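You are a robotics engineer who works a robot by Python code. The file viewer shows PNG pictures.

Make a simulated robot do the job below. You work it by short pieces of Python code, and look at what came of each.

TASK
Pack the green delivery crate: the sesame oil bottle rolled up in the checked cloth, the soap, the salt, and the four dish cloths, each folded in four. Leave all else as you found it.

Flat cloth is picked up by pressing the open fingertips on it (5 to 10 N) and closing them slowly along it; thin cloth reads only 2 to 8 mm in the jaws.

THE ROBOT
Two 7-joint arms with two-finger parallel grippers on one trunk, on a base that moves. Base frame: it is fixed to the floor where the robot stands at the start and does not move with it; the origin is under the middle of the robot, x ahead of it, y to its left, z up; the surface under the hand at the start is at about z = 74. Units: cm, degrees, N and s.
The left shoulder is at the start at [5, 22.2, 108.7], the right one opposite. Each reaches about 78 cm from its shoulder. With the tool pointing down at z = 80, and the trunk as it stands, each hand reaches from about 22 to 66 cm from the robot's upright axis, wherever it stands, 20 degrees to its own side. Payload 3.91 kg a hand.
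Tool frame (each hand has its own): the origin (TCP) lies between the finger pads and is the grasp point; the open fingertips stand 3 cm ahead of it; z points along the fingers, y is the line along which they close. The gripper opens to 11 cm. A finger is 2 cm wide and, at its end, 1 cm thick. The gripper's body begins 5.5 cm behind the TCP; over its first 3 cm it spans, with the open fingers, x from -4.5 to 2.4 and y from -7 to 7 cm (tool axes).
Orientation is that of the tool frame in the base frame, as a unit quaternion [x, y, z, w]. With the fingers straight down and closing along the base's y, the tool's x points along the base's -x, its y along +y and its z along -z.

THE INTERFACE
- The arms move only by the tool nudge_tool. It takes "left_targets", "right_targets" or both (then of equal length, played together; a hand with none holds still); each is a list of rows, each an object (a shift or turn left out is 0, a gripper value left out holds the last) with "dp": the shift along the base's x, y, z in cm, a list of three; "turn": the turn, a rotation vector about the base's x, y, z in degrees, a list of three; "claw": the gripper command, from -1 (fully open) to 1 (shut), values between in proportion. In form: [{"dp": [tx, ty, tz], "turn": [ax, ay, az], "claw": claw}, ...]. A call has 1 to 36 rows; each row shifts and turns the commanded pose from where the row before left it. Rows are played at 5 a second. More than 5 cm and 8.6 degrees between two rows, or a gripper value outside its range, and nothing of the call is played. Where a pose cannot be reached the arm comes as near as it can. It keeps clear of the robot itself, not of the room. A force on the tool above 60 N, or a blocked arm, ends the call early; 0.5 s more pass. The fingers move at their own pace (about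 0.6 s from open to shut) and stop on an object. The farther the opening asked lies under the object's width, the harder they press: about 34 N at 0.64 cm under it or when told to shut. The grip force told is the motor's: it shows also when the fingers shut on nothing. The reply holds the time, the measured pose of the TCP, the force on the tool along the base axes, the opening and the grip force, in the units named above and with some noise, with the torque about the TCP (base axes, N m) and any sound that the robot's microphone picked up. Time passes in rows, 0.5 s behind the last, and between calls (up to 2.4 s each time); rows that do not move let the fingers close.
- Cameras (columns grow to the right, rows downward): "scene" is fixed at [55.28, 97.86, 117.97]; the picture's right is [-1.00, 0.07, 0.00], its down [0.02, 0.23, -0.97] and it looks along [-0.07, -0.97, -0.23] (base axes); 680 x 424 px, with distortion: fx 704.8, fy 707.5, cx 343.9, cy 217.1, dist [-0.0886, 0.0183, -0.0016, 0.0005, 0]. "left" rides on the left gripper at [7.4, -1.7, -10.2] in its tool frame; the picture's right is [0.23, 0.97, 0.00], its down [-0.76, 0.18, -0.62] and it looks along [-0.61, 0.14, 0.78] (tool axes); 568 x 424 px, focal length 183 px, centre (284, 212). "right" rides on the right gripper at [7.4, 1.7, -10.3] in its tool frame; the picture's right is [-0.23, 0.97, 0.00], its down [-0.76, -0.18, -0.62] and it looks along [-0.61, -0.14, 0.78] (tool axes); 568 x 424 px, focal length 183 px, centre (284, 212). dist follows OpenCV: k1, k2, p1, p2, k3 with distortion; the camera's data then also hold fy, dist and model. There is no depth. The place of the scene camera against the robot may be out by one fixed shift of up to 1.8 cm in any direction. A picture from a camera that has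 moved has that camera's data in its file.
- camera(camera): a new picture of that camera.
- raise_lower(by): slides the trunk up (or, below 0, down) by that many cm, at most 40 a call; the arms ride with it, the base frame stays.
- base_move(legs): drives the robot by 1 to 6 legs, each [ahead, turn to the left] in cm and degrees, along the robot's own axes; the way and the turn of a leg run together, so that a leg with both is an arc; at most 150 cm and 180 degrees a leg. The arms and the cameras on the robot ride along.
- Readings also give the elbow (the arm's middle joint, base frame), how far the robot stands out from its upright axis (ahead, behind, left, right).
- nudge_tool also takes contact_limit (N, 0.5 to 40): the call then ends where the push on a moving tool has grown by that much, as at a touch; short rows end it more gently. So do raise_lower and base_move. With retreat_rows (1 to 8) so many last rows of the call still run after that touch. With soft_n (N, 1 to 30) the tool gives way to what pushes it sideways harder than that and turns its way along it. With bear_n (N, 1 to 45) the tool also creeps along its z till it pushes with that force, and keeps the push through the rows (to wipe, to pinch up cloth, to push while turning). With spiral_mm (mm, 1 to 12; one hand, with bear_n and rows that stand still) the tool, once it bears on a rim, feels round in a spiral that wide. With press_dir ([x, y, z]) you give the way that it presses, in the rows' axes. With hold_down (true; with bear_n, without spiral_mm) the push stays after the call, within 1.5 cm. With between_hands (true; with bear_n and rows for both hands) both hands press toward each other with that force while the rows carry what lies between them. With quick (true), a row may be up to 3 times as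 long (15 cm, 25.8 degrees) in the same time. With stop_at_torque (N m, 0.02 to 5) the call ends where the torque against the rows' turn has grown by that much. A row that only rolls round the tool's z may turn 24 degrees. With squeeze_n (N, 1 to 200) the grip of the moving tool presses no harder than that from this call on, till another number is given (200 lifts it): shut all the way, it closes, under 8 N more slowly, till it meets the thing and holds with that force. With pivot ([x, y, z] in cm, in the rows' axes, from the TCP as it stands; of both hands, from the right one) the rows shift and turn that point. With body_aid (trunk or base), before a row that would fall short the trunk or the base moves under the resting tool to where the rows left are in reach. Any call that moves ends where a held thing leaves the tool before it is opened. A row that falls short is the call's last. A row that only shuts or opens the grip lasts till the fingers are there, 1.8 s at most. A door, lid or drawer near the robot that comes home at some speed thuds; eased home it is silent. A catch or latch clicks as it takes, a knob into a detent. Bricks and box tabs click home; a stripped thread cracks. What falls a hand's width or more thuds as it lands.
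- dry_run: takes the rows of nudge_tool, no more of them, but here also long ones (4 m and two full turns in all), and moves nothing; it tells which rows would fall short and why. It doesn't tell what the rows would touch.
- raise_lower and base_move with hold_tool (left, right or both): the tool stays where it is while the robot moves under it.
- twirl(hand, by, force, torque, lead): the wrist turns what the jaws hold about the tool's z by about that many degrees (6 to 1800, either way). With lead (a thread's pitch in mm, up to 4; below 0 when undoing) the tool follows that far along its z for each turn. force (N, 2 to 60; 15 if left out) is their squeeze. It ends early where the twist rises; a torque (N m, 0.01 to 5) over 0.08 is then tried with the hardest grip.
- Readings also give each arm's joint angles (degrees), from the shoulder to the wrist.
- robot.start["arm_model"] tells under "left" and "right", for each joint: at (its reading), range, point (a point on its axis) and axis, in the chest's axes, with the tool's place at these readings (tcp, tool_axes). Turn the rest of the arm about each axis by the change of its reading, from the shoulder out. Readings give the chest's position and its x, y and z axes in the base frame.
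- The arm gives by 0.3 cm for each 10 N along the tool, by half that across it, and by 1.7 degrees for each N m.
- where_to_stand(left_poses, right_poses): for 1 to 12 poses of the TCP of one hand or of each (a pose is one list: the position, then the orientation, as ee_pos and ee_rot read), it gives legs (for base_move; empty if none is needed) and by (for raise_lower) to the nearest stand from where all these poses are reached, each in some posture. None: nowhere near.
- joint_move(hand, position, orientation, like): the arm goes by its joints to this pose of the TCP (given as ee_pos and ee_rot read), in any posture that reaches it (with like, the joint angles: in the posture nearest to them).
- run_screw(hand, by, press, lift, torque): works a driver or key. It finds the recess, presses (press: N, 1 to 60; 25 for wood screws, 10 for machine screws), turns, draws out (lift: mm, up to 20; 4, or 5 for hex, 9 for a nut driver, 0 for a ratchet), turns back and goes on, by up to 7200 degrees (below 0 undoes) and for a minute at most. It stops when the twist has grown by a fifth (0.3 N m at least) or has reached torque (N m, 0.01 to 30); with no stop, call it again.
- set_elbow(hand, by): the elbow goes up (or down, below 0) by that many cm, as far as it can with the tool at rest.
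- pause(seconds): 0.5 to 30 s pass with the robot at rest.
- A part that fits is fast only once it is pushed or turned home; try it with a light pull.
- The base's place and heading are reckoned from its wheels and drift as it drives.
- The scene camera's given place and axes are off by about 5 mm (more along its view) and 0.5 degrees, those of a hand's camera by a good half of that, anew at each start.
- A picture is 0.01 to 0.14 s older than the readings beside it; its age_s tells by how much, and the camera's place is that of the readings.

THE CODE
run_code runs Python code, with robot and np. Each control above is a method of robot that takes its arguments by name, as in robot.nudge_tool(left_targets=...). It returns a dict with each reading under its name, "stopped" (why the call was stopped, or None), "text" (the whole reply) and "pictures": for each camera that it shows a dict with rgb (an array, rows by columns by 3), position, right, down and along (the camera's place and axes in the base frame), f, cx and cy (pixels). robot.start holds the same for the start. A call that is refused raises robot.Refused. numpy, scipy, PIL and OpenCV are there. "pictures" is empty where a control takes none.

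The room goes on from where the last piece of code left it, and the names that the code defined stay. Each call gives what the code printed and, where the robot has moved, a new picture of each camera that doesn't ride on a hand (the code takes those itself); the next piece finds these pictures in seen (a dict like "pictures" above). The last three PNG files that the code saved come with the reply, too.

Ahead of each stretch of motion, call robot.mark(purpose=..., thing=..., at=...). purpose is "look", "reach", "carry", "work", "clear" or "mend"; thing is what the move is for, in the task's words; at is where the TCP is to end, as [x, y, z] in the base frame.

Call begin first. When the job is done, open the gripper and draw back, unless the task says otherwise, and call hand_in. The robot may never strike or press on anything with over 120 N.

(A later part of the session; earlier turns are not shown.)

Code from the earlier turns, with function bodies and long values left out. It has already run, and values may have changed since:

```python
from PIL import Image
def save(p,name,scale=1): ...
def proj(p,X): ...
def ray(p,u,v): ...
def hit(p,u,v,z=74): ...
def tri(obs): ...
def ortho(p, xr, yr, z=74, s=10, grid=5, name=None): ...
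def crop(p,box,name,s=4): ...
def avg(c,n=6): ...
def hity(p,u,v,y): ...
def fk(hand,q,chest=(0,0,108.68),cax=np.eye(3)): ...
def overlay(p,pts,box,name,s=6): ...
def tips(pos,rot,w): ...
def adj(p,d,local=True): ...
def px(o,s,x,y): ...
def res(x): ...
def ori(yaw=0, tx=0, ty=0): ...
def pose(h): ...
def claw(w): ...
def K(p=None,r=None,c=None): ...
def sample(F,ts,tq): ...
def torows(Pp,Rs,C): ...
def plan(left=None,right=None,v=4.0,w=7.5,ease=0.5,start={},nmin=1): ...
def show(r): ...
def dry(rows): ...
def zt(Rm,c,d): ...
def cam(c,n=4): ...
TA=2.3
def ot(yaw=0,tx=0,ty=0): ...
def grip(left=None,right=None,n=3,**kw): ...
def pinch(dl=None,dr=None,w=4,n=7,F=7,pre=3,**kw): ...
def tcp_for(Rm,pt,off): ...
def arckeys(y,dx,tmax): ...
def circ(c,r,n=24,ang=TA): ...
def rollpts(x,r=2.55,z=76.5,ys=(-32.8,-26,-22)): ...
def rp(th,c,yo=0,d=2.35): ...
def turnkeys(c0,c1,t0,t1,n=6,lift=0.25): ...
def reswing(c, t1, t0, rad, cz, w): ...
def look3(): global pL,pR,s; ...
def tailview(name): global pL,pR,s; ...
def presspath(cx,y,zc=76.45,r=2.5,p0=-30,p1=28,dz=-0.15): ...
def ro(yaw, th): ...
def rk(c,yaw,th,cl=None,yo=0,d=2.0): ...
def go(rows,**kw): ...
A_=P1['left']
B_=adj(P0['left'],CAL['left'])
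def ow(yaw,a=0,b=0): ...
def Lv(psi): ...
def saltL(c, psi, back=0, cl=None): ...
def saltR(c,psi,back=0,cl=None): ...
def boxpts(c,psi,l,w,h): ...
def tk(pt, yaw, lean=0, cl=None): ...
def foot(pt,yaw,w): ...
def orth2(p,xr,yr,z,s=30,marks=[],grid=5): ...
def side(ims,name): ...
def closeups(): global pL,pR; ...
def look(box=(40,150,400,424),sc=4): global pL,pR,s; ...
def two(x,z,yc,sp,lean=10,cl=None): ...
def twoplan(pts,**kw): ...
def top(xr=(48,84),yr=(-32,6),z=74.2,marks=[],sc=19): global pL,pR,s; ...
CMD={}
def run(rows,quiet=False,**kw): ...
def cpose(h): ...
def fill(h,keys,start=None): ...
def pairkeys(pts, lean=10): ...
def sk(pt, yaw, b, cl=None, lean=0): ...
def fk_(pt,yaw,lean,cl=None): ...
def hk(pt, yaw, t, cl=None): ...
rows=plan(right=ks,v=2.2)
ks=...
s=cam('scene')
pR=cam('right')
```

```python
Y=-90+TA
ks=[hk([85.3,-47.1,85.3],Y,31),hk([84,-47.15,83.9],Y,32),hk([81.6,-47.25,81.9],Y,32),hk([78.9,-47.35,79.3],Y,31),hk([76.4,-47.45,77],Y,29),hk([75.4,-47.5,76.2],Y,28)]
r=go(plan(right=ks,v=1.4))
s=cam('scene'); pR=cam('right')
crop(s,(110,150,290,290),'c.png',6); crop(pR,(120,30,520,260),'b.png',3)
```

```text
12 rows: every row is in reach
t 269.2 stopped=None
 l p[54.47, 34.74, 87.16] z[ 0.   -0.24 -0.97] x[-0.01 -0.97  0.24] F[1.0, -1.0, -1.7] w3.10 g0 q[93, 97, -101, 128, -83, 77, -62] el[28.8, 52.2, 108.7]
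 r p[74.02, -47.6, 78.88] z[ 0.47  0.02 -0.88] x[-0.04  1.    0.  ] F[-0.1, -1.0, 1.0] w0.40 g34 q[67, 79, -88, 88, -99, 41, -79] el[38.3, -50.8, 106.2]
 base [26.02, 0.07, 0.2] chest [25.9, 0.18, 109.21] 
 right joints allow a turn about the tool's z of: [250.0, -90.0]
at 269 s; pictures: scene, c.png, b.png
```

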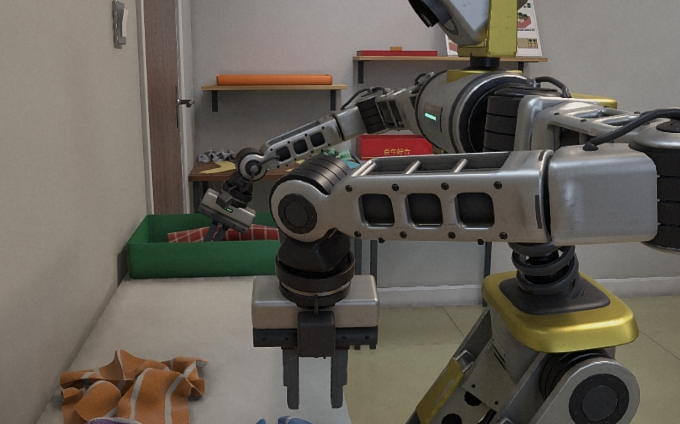

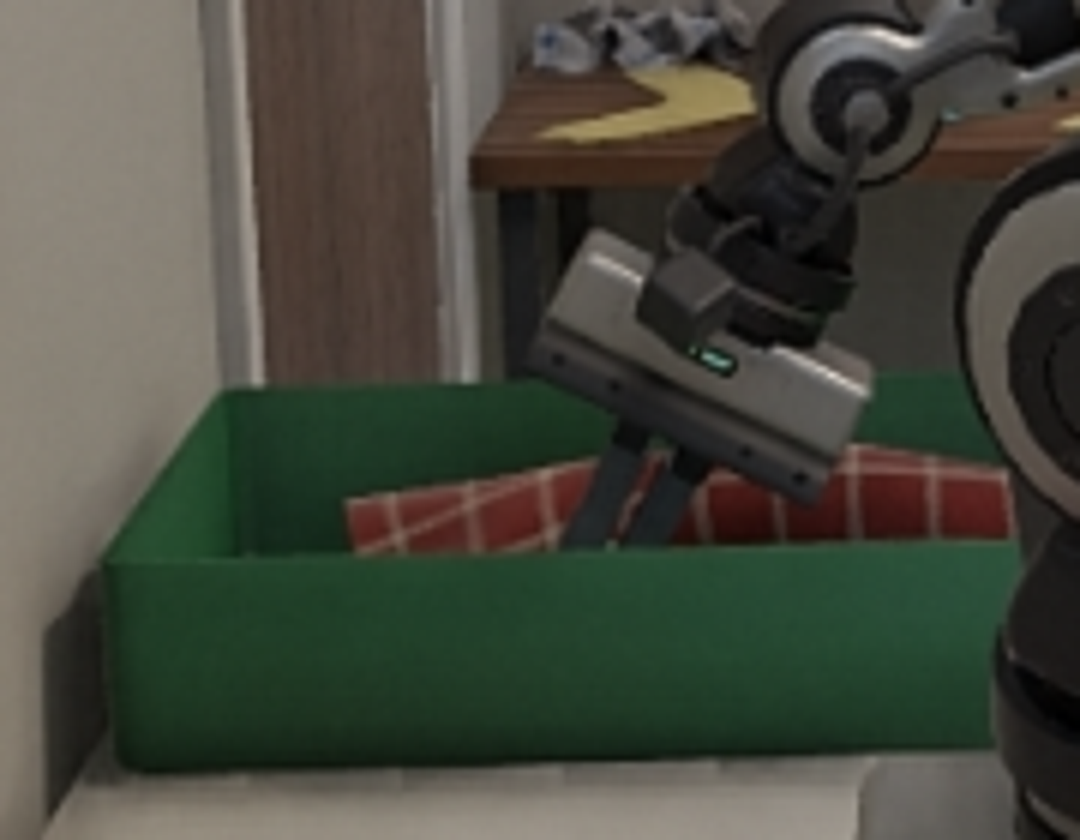

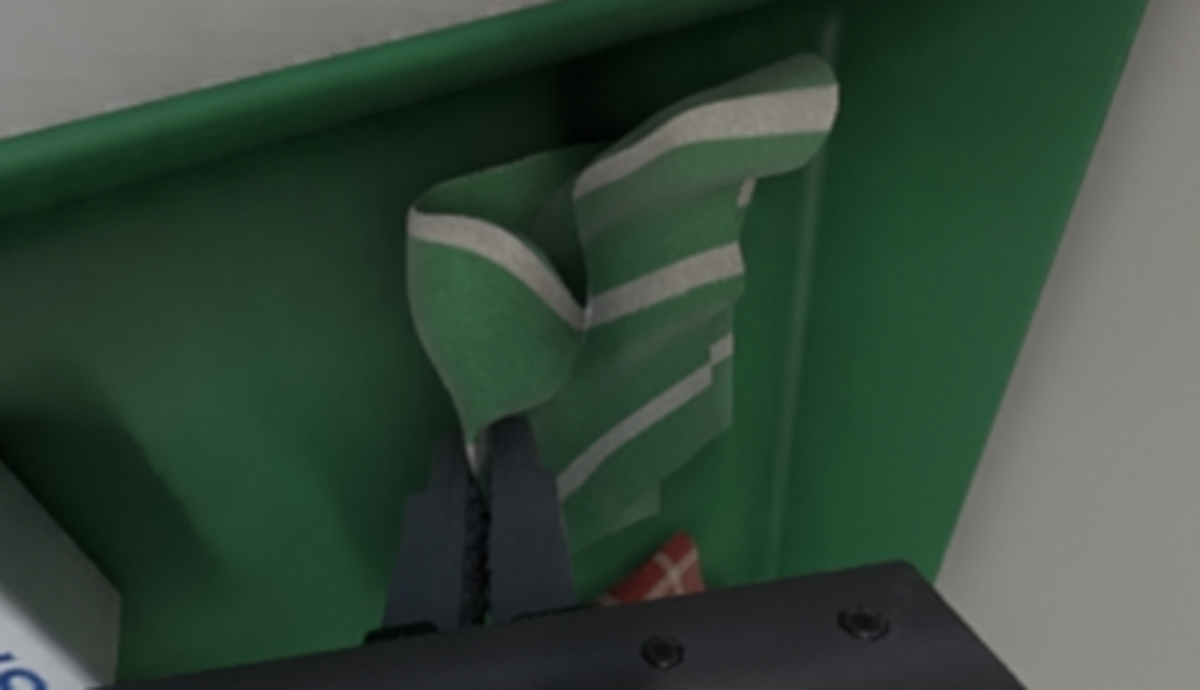

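```python
robot.mark(purpose='clear',thing='green dish cloth',at=[72,-47,91])
ks=[hk([74.5,-47.5,76.2],Y,25,claw(2.4)),hk([72.3,-47.6,76.1],Y,20,claw(2.4)),hk([71.2,-47.6,78],Y,16,claw(2.4)),hk([73,-47.5,83],Y,12,claw(2.4)),hk([76,-47,87],Y,10,claw(2.4))]
r=go(plan(right=ks,v=[0.4,1.2,2,3,3]))
s=cam('scene'); pR=cam('right')
crop(s,(110,150,290,290),'c.png',6); crop(pR,(120,30,520,260),'b.png',3)
orth2(pR,(62,92),(-62,-36),75,28).save('a.png')
```

```text
10 rows: every row is in reach
t 271.7 stopped=None
 l p[54.47, 34.73, 87.17] z[ 0.   -0.24 -0.97] x[-0.01 -0.97  0.24] F[0.6, -1.6, -1.5] w3.10 g0 q[93, 97, -101, 128, -83, 77, -62] el[28.8, 52.2, 108.8]
 r p[75.38, -47.08, 89.9] z[ 0.17  0.01 -0.99] x[-0.04  1.   -0.  ] F[-1.0, -0.7, -0.3] w2.38 g0 q[84, 70, -82, 77, -93, 81, -85] el[43.3, -49.2, 108.2]
 base [26.02, 0.07, 0.2] chest [25.89, 0.17, 109.24] 
 right joints allow a turn about the tool's z of: [250.0, -80.0]
at 272 s; pictures: scene, c.png, b.png, a.png
```

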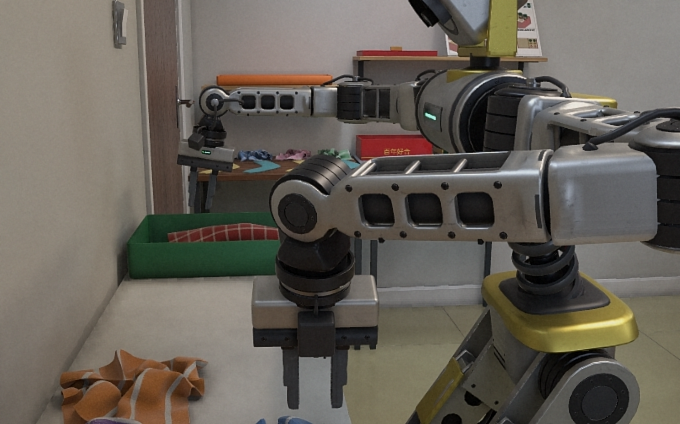

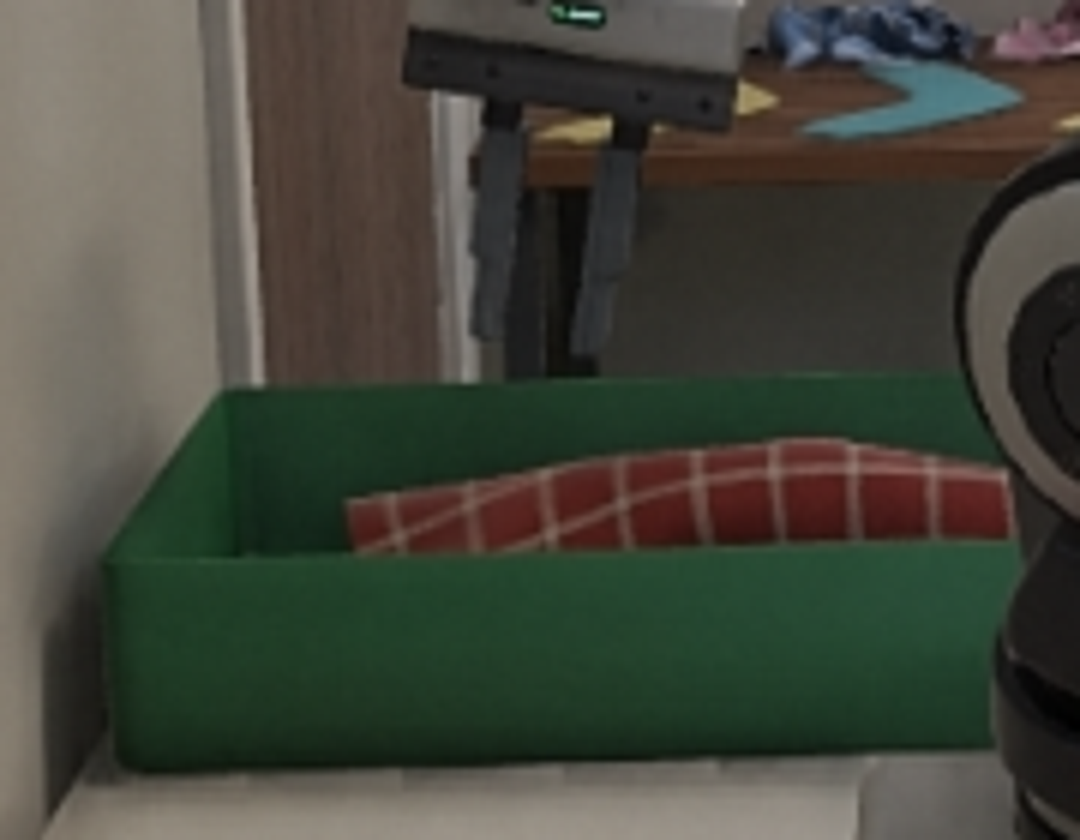

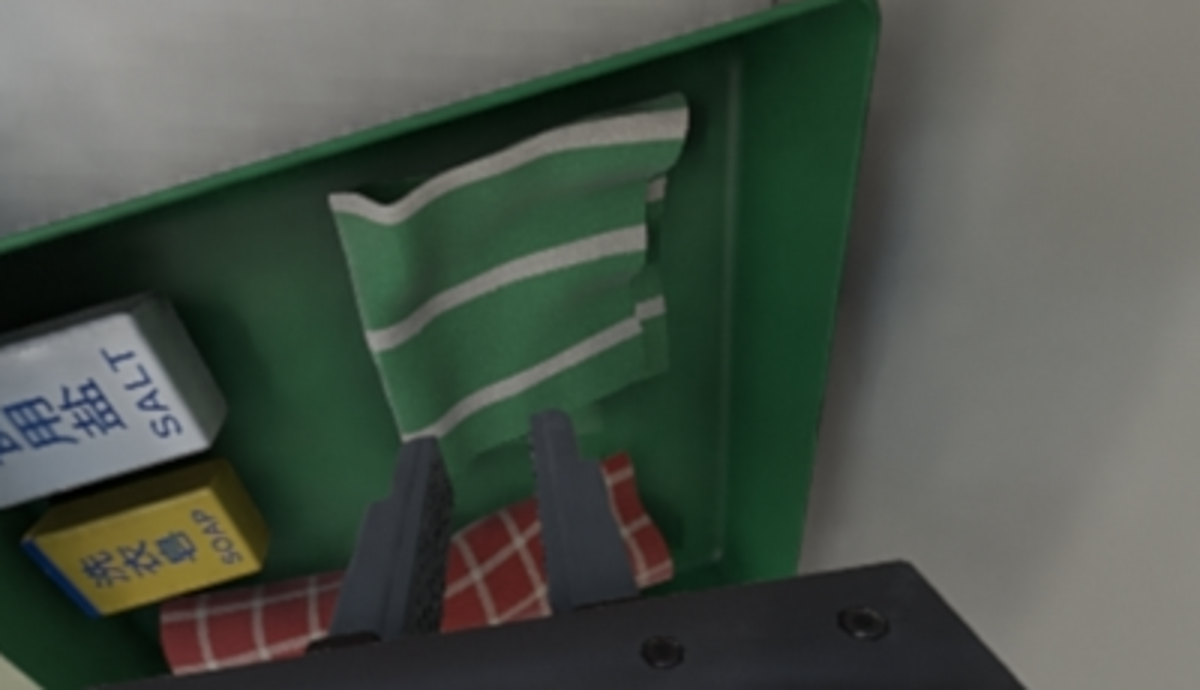

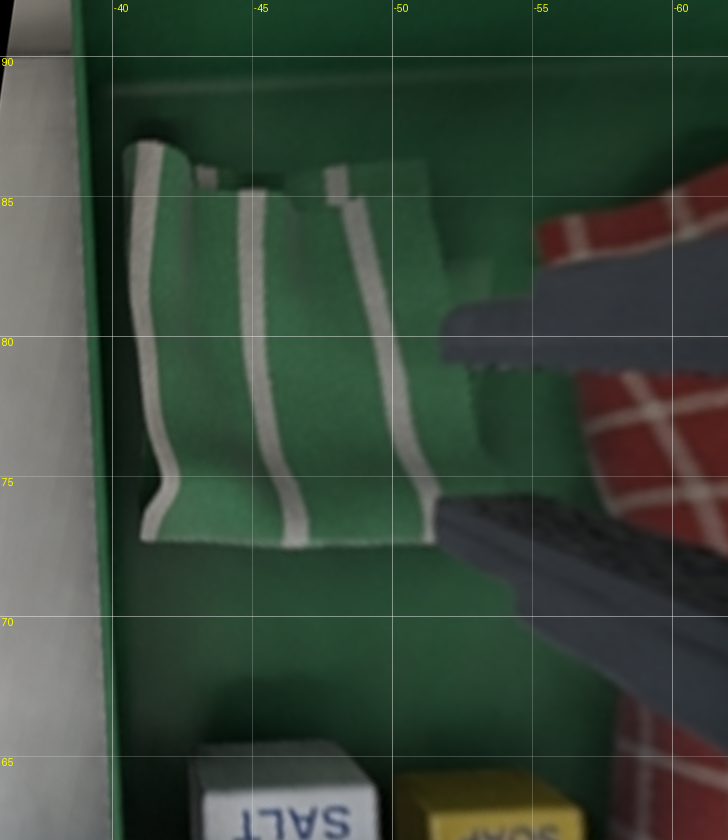

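```python
pR=cam('right',16)
def enh(im,g=1.0):
    a=np.asarray(im).astype(float); lo,hi=np.percentile(a,1),np.percentile(a,97)
    return Image.fromarray((np.clip((a-lo)/(hi-lo),0,1)**g*255).astype(np.uint8))
enh(crop(pR,(220,50,370,200),'b.png',7)).save('b.png')
gR0=pR
```

```text
at 272 s; pictures: b.png
```

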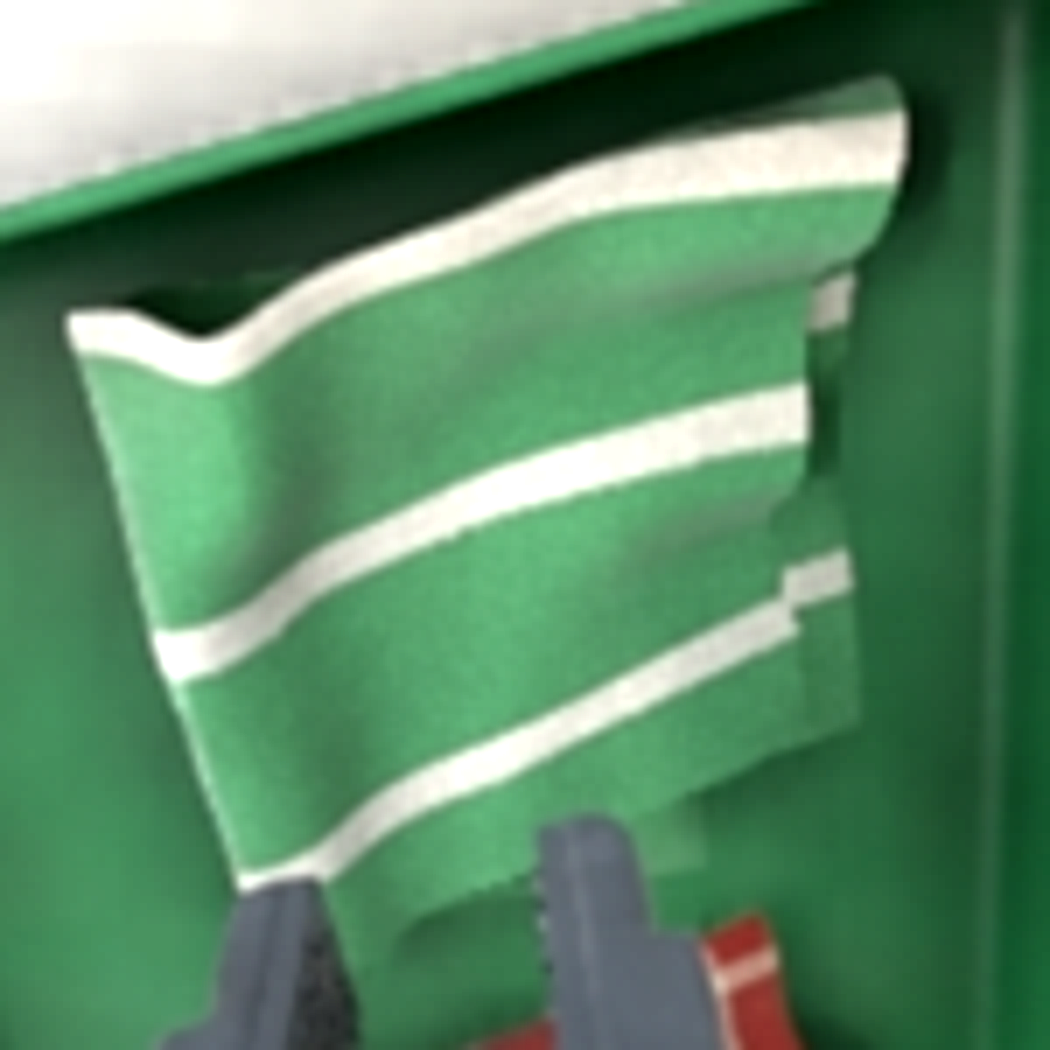

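```python
pL=cam('left',8); bL0=pL
orth2(pL,(46,74),(14,42),74.2,32).save('a.png')
crop(pL,(130,0,350,215),'b.png',5)
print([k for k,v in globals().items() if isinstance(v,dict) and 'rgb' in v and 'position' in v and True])
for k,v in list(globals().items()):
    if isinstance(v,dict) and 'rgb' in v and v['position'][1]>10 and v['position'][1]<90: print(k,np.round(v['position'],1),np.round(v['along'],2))
```

```text
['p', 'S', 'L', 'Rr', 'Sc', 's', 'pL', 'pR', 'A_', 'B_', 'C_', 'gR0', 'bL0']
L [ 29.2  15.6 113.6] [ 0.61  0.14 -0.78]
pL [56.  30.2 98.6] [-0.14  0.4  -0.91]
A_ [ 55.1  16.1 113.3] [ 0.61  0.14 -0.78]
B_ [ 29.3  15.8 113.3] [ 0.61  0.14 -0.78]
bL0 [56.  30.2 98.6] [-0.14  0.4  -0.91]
at 272 s; pictures: a.png, b.png
```

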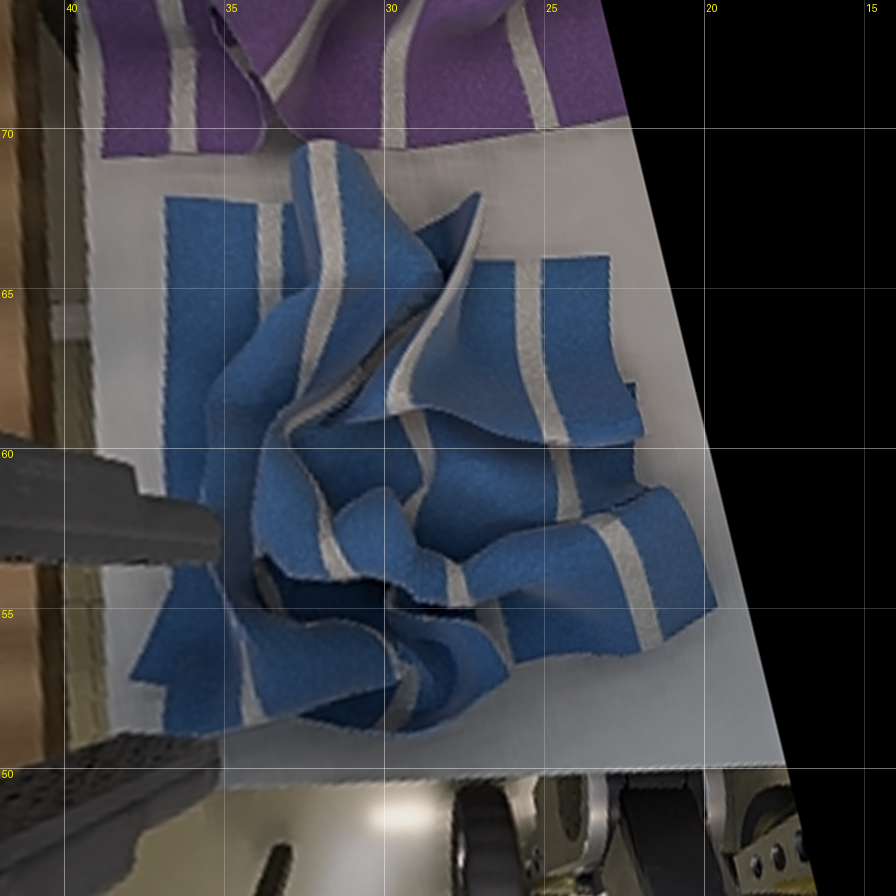

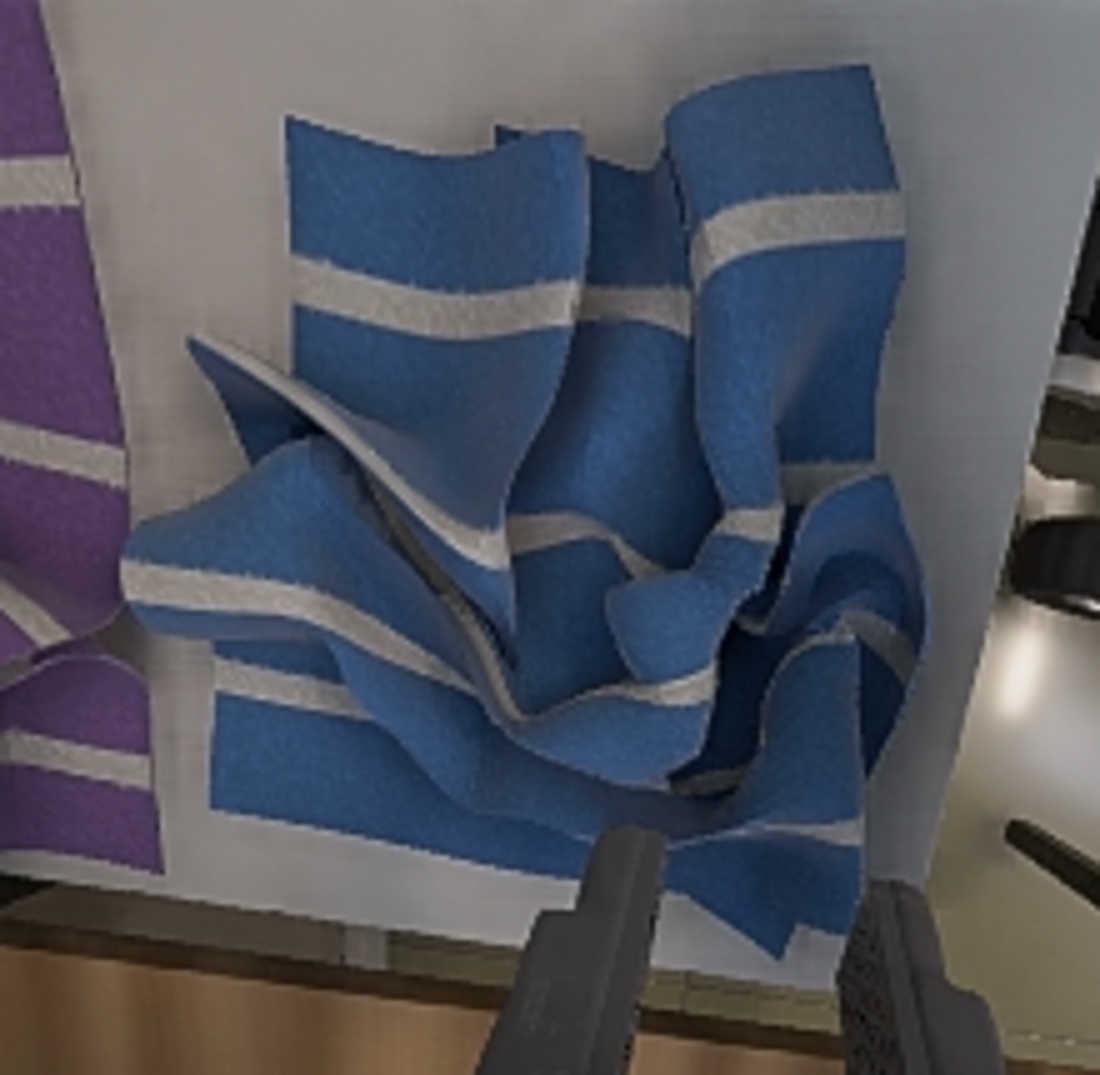

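```python
side([crop(A_,(0,0,568,300),'x.png',1),crop(B_,(0,0,568,300),'x.png',1)],'a.png')
for z in (70,74,78): print(z,np.round(hit(pL,481,236.5,z),1),np.round(hit(pL,15,173.5,z),1))
kl=[tk([58,35,84],90,18,claw(2.8)),tk([63,35.3,82.5],90,20,claw(2.8)),tk([65.3,35.4,80.5],90,20,claw(2.8))]
kr=[tk([68,-20,90],-89,8,claw(2.4)),tk([64,12,86],-90,19,claw(2.4)),tk([63.7,24.3,80.5],-90,21,claw(2.4))]
rows=plan(left=kl,right=kr,v=[4.5,4.5,3]); d=dry(rows)
```

```text
70 [12.2 40.8 70. ] [91.8 44.4 70. ]
74 [18.3 39.3 74. ] [86.8 42.4 74. ]
78 [24.4 37.8 78. ] [81.8 40.4 78. ]
19 rows: every row is in reach
at 272 s; pictures: scene, x.png, a.png
```

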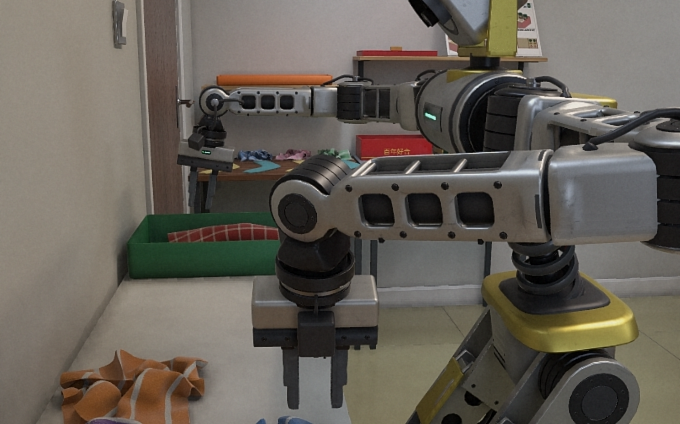

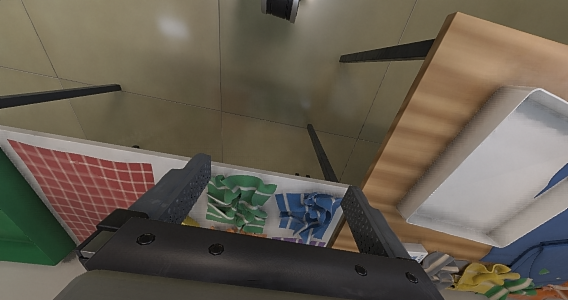

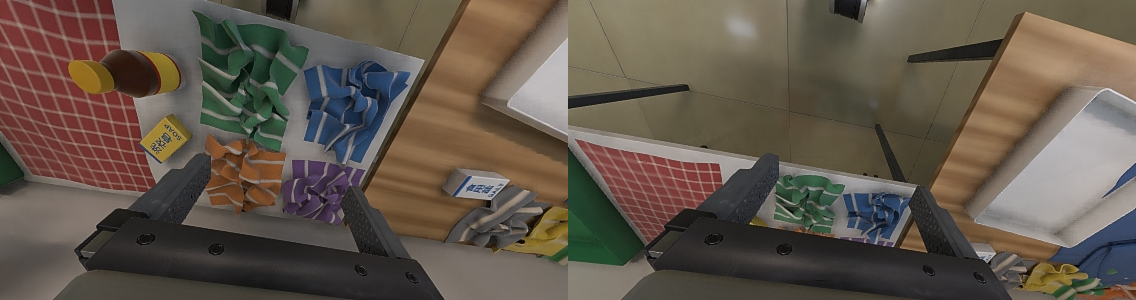

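```python
robot.mark(purpose='reach',thing='blue dish cloth',at=[64.5,30,77])
r=run(rows)
pR=cam('right');pL=cam('left')
mk=foot([65.3,35.4,74],90,2.8)+foot([63.7,24.3,74],90,2.4)
side([orth2(pL,(56,73),(19,41),74.2,32,mk),orth2(pR,(56,73),(19,41),74.2,32,mk)],'a.png')
side([crop(pL,(160,0,400,240),'x.png',3),crop(pR,(160,0,400,240),'x.png',3)],'b.png')
```

```text
t 276.0 stopped=None
 l p[65.34, 36.48, 83.65] z[-0.   -0.34 -0.94] x[ 0.   -0.94  0.34] F[-0.6, -1.5, 0.0] w2.77 g0 q[88, 78, -102, 99, -73, 70, -75] el[38.6, 51.2, 108.5]
 r p[63.75, 23.28, 83.72] z[-0.    0.36 -0.93] x[0.   0.93 0.36] F[-1.5, -0.7, 0.9] w2.38 g0 q[76, -16, -90, 66, -100, 68, -8] el[58.2, -11.8, 102.8]
 base [26.02, 0.07, 0.2] chest [25.9, 0.18, 109.29] 
 left joints allow a turn about the tool's z of: [90.0, -250.0] | right joints allow a turn about the tool's z of: [180.0, -160.0]
at 276 s; pictures: scene, a.png, x.png, b.png
```

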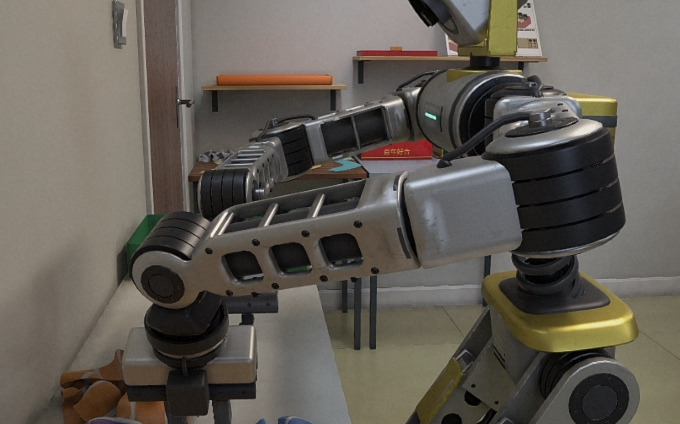

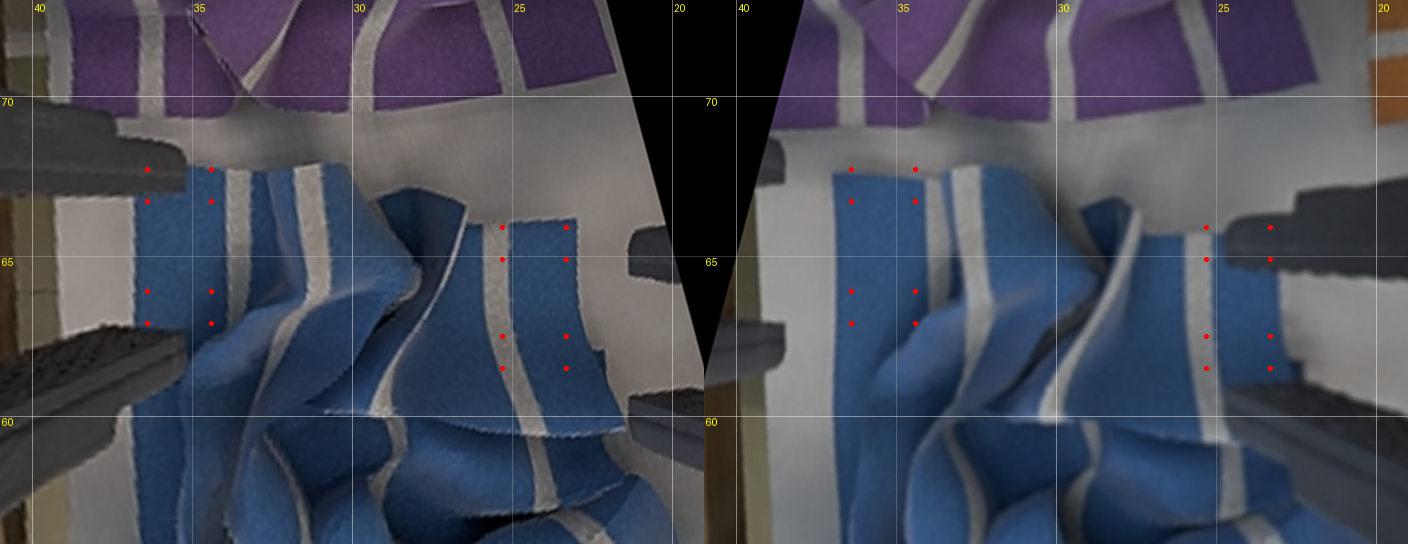

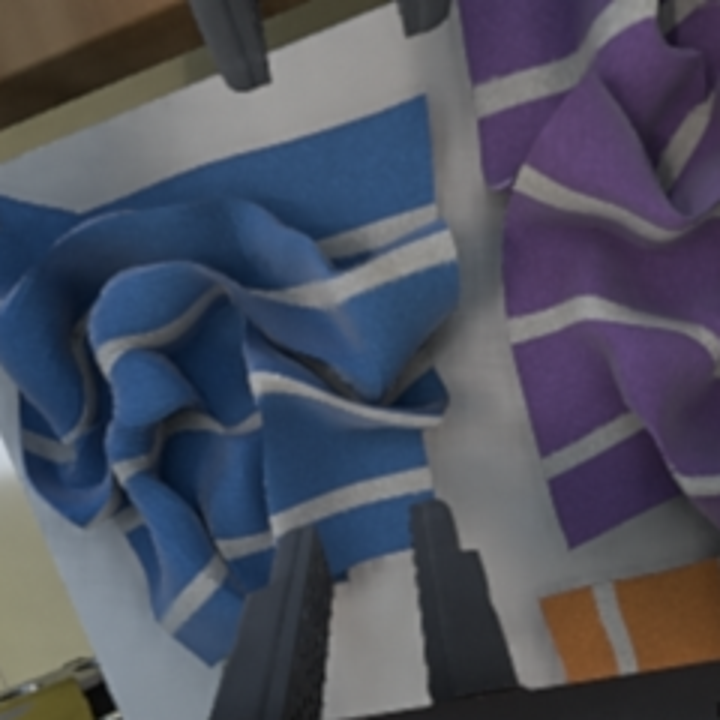

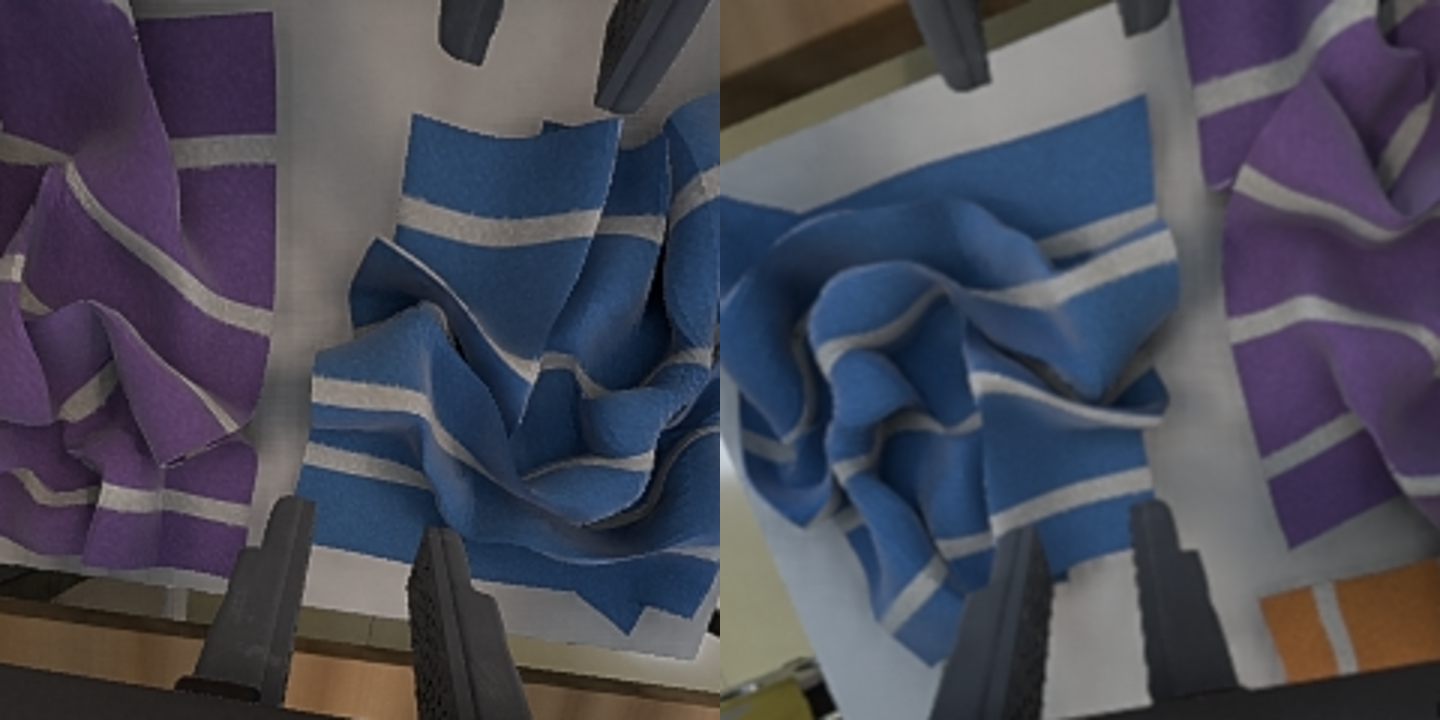

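```python
r=run(plan(left=[tk([65.3,35.3,74.5],90,20,claw(2.8))],right=[tk([63.5,24.45,74.6],-90,21,claw(2.4))],v=2),quiet=True)
robot.mark(purpose='work',thing='blue dish cloth',at=[64,30,77])
rows={'left':[{'claw':claw(2.8)}]*3+[{'dp':[-0.8/6,0,0],'claw':float(c)} for c in np.linspace(claw(2.8),1,7)[1:]]+[{'claw':1}],
      'right':[{'claw':claw(2.4)}]*3+[{'dp':[-0.6/6,0,0],'claw':float(c)} for c in np.linspace(claw(2.4),1,7)[1:]]+[{'claw':1}]}
r=run(rows,bear_n=7)
pR=cam('right');pL=cam('left')
side([crop(pL,(184,0,384,240),'x.png',4),crop(pR,(184,0,384,240),'x.png',4)],'b.png')
```

```text
t 279.6 stopped=None
 l p[64.7, 35.96, 77.32] z[ 0.   -0.34 -0.94] x[ 0.01 -0.94  0.34] F[2.4, -1.3, 7.3] w0.00 g2 q[79, 76, -103, 97, -75, 61, -76] el[39.5, 50.9, 106.6]
 r p[62.97, 23.6, 77.38] z[ 0.01  0.37 -0.93] x[0.   0.93 0.37] F[1.7, -1.5, 7.3] w0.00 g13 q[70, -17, -95, 63, -105, 61, -8] el[57.2, -11.3, 99.3]
 base [26.02, 0.07, 0.2] chest [25.85, 0.12, 108.77] 
 left joints allow a turn about the tool's z of: [90.0, -250.0] | right joints allow a turn about the tool's z of: [190.0, -160.0]
at 280 s; pictures: scene, x.png, b.png
```

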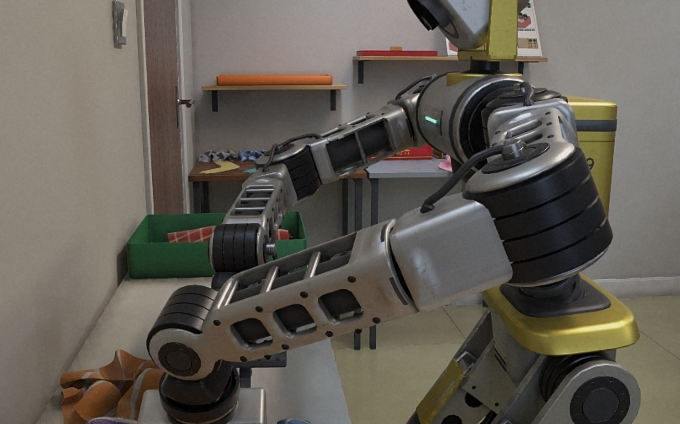

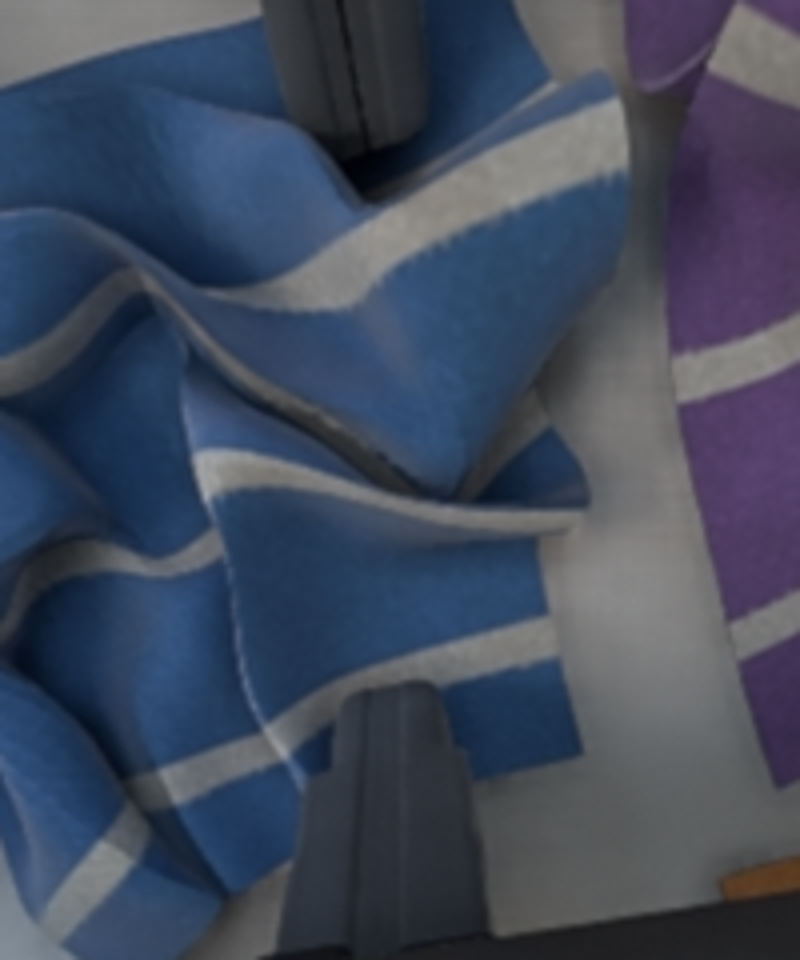

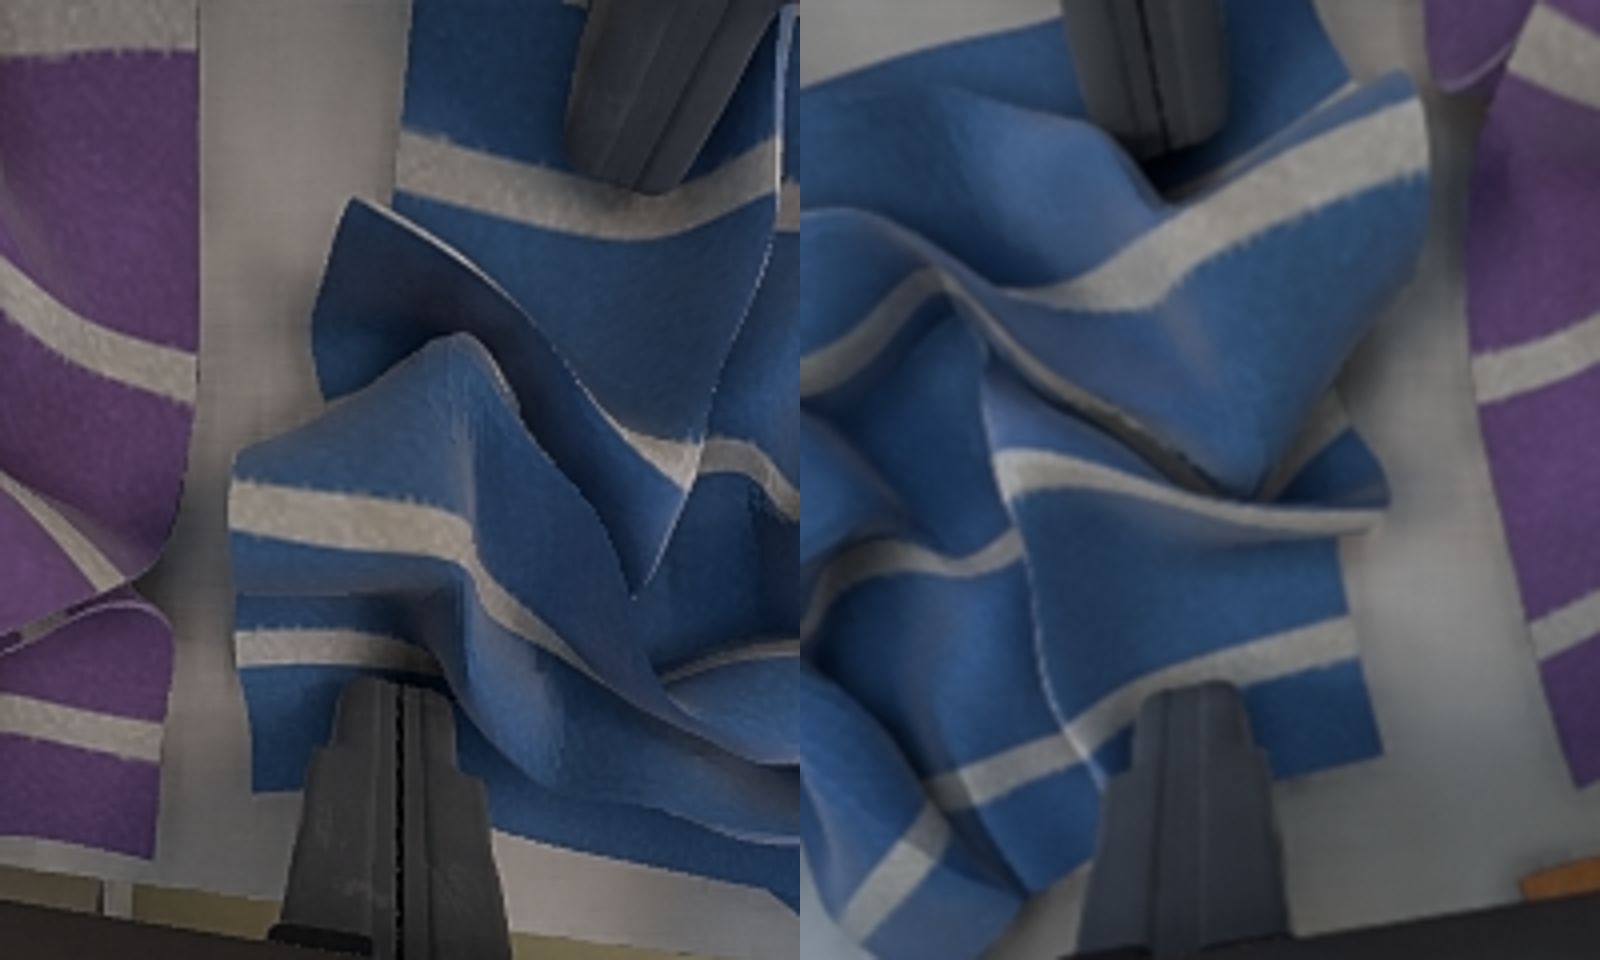

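```python
pR=cam('right',8);pL=cam('left',8)
side([orth2(pL,(56,73),(19,41),74.2,32),orth2(pR,(56,73),(19,41),74.2,32)],'a.png')
b=lambda x,y:(bL0,)+px((130,0),5,x,y)
l=lambda x,y:(pL,)+px((184,0),4,x,y)
rr=lambda x,y:(pR,)+px((184,0),4,x,y)
print('far right',tri([b(286,115),rr(583,753)]))
print('far left',tri([b(211,807),l(252,793)]))
print('peak',tri([b(188,338),l(352,200),rr(578,532)]))
print('nearright',tri([b(868,66),rr(222,900)]))
save(pL,'b.png',2);save(pR,'c.png',2)
```

```text
far right (array([66.75685044, 22.74870585, 72.55913017]), [array([-0.7,  3.3]), array([-0.5,  3.1])])
far left (array([67.32465383, 36.56101313, 75.29562279]), [array([-0. ,  0.4]), array([ 0.1, -0.6])])
peak (array([67.00469845, 27.38231587, 76.19457747]), [array([0.1, 1.4]), array([3.5, 1.2]), array([3.3, 1. ])])
nearright (array([55.26166098, 18.65498861, 68.84590525]), [array([-5.9, 13.9]), array([-1.4, 10.4])])
at 280 s; pictures: a.png, b.png, c.png
```

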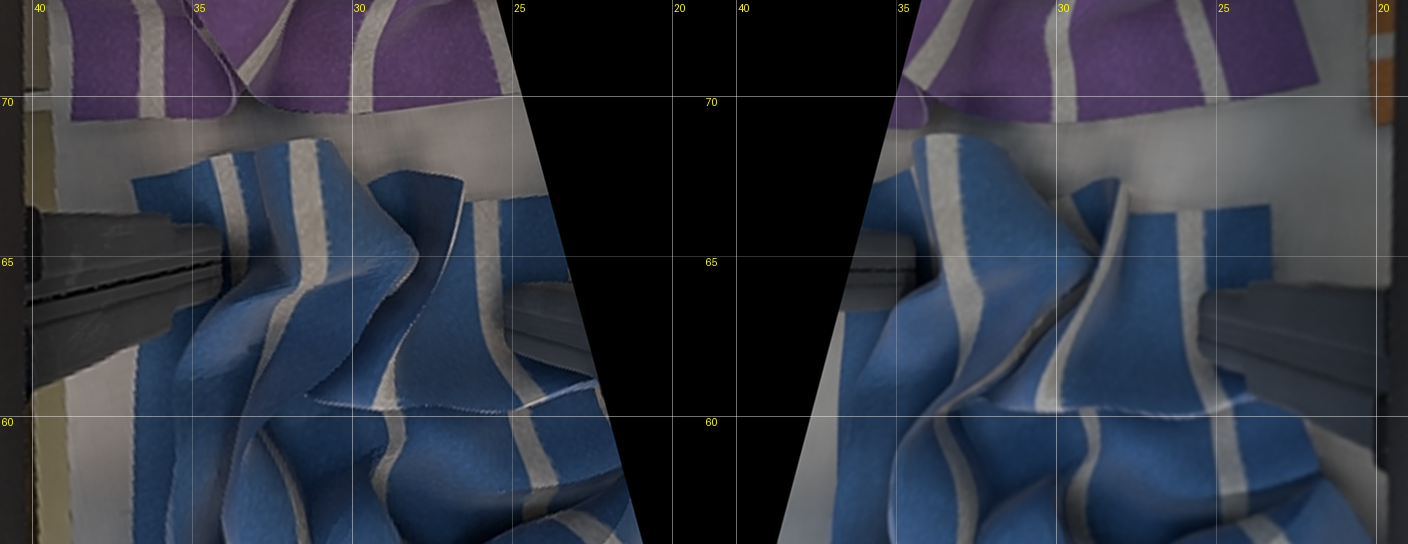

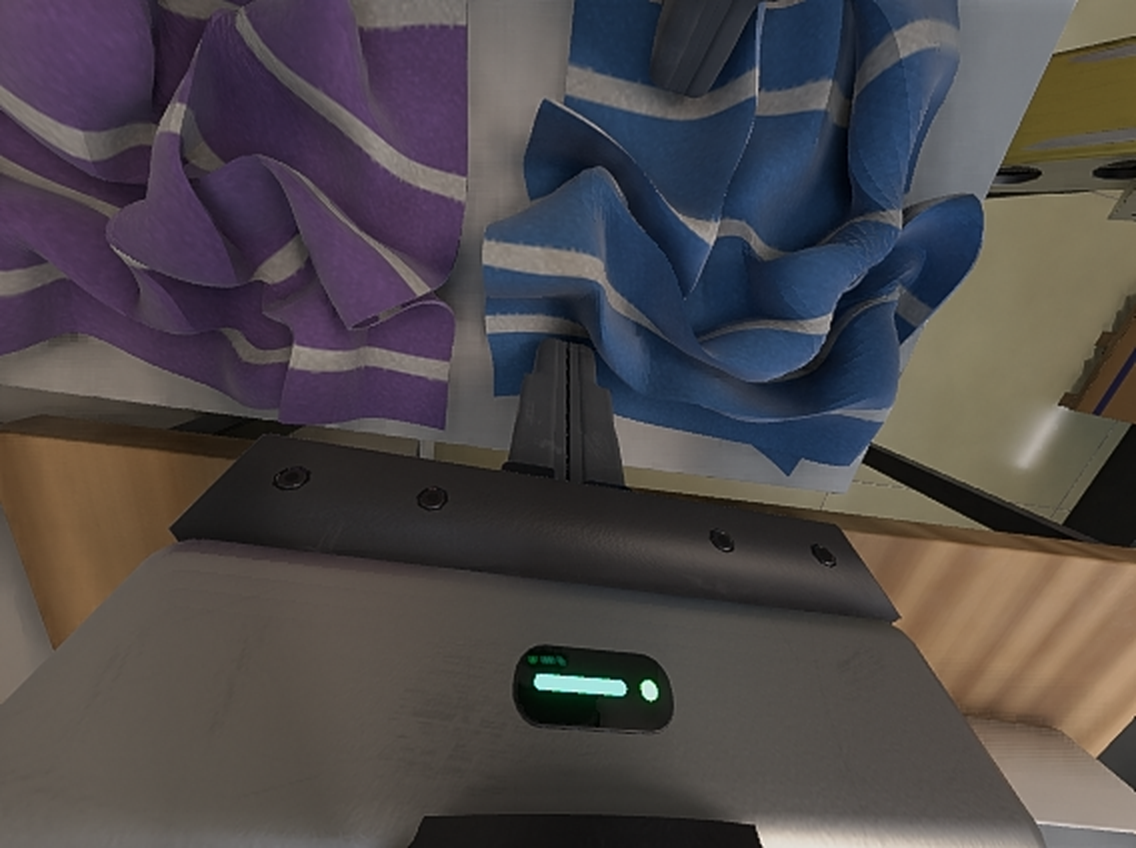

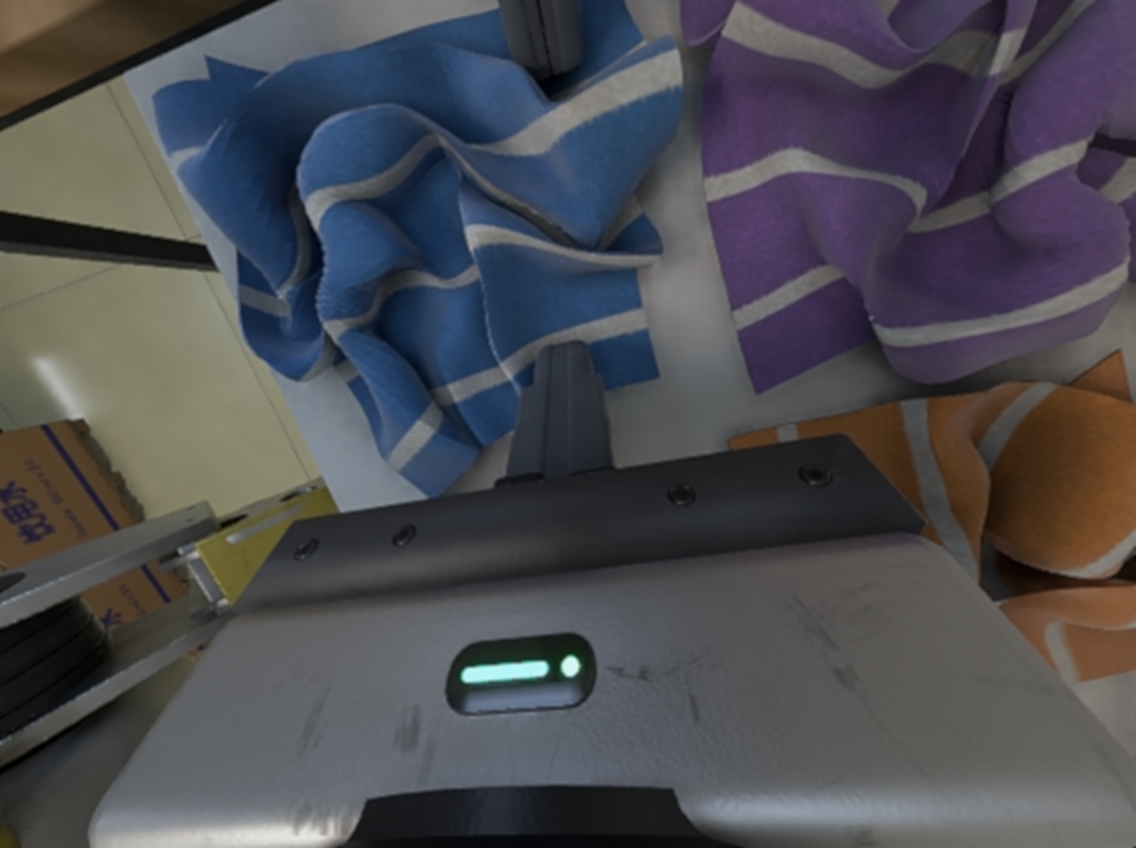

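```python
robot.mark(purpose='mend',thing='blue dish cloth',at=[63,23.5,77])
for h in('left','right'):
    p,o=pose(h); CMD[h]=(p-[0,0,0.25],o)
kl=[tk([64.7,35.6,75.4],90,20,1),tk([64.6,37.3,76.6],90,21,claw(2.5)),tk([64.5,38.6,76.8],90,22,claw(4.4)),tk([64.5,38.6,76.8],90,22,claw(4.4))]
kr=[tk([63.1,24.4,75.4],-90,20,1),tk([63.7,24.1,76.6],-90,16,claw(2.2)),sk([64.05,23.9,76.3],-90,-3,claw(3.7),10),sk([64.05,23.9,74.9],-90,-3.5,claw(3.7),8)]
r=go(plan(left=kl,right=kr,v=1.3,w=4))
pR=cam('right');pL=cam('left')
mk=foot([64.5,36.4,74],90,4.4)+foot([64.05,23.9,74],90,3.7)
side([orth2(pL,(56,73),(19,41),74.2,32,mk),orth2(pR,(56,73),(19,41),74.2,32,mk)],'a.png')
side([crop(pL,(184,0,384,240),'x.png',4),crop(pR,(184,0,384,240),'x.png',4)],'b.png')
```

```text
7 rows: right hand would fall short: row 6, 7 (row 6: joint 2 at its end (1 is at the shoulder); short by 0.8 cm and 2.0 degrees; no clear posture reaches the last pose from here; it does with the tool turned by [15.0, 0.0, -1.0] degrees about the base axes; with body_aid the robot looks for a place from which the rows are in reach)
Traceback (most recent call last):
  File "code84", line 6, in <module>
    r=go(plan(left=kl,right=kr,v=1.3,w=4))
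  File "code33", line 4, in go
    assert 'every row' in d['text']
           ^^^^^^^^^^^^^^^^^^^^^^^^
AssertionError
at 280 s; pictures: scene
```

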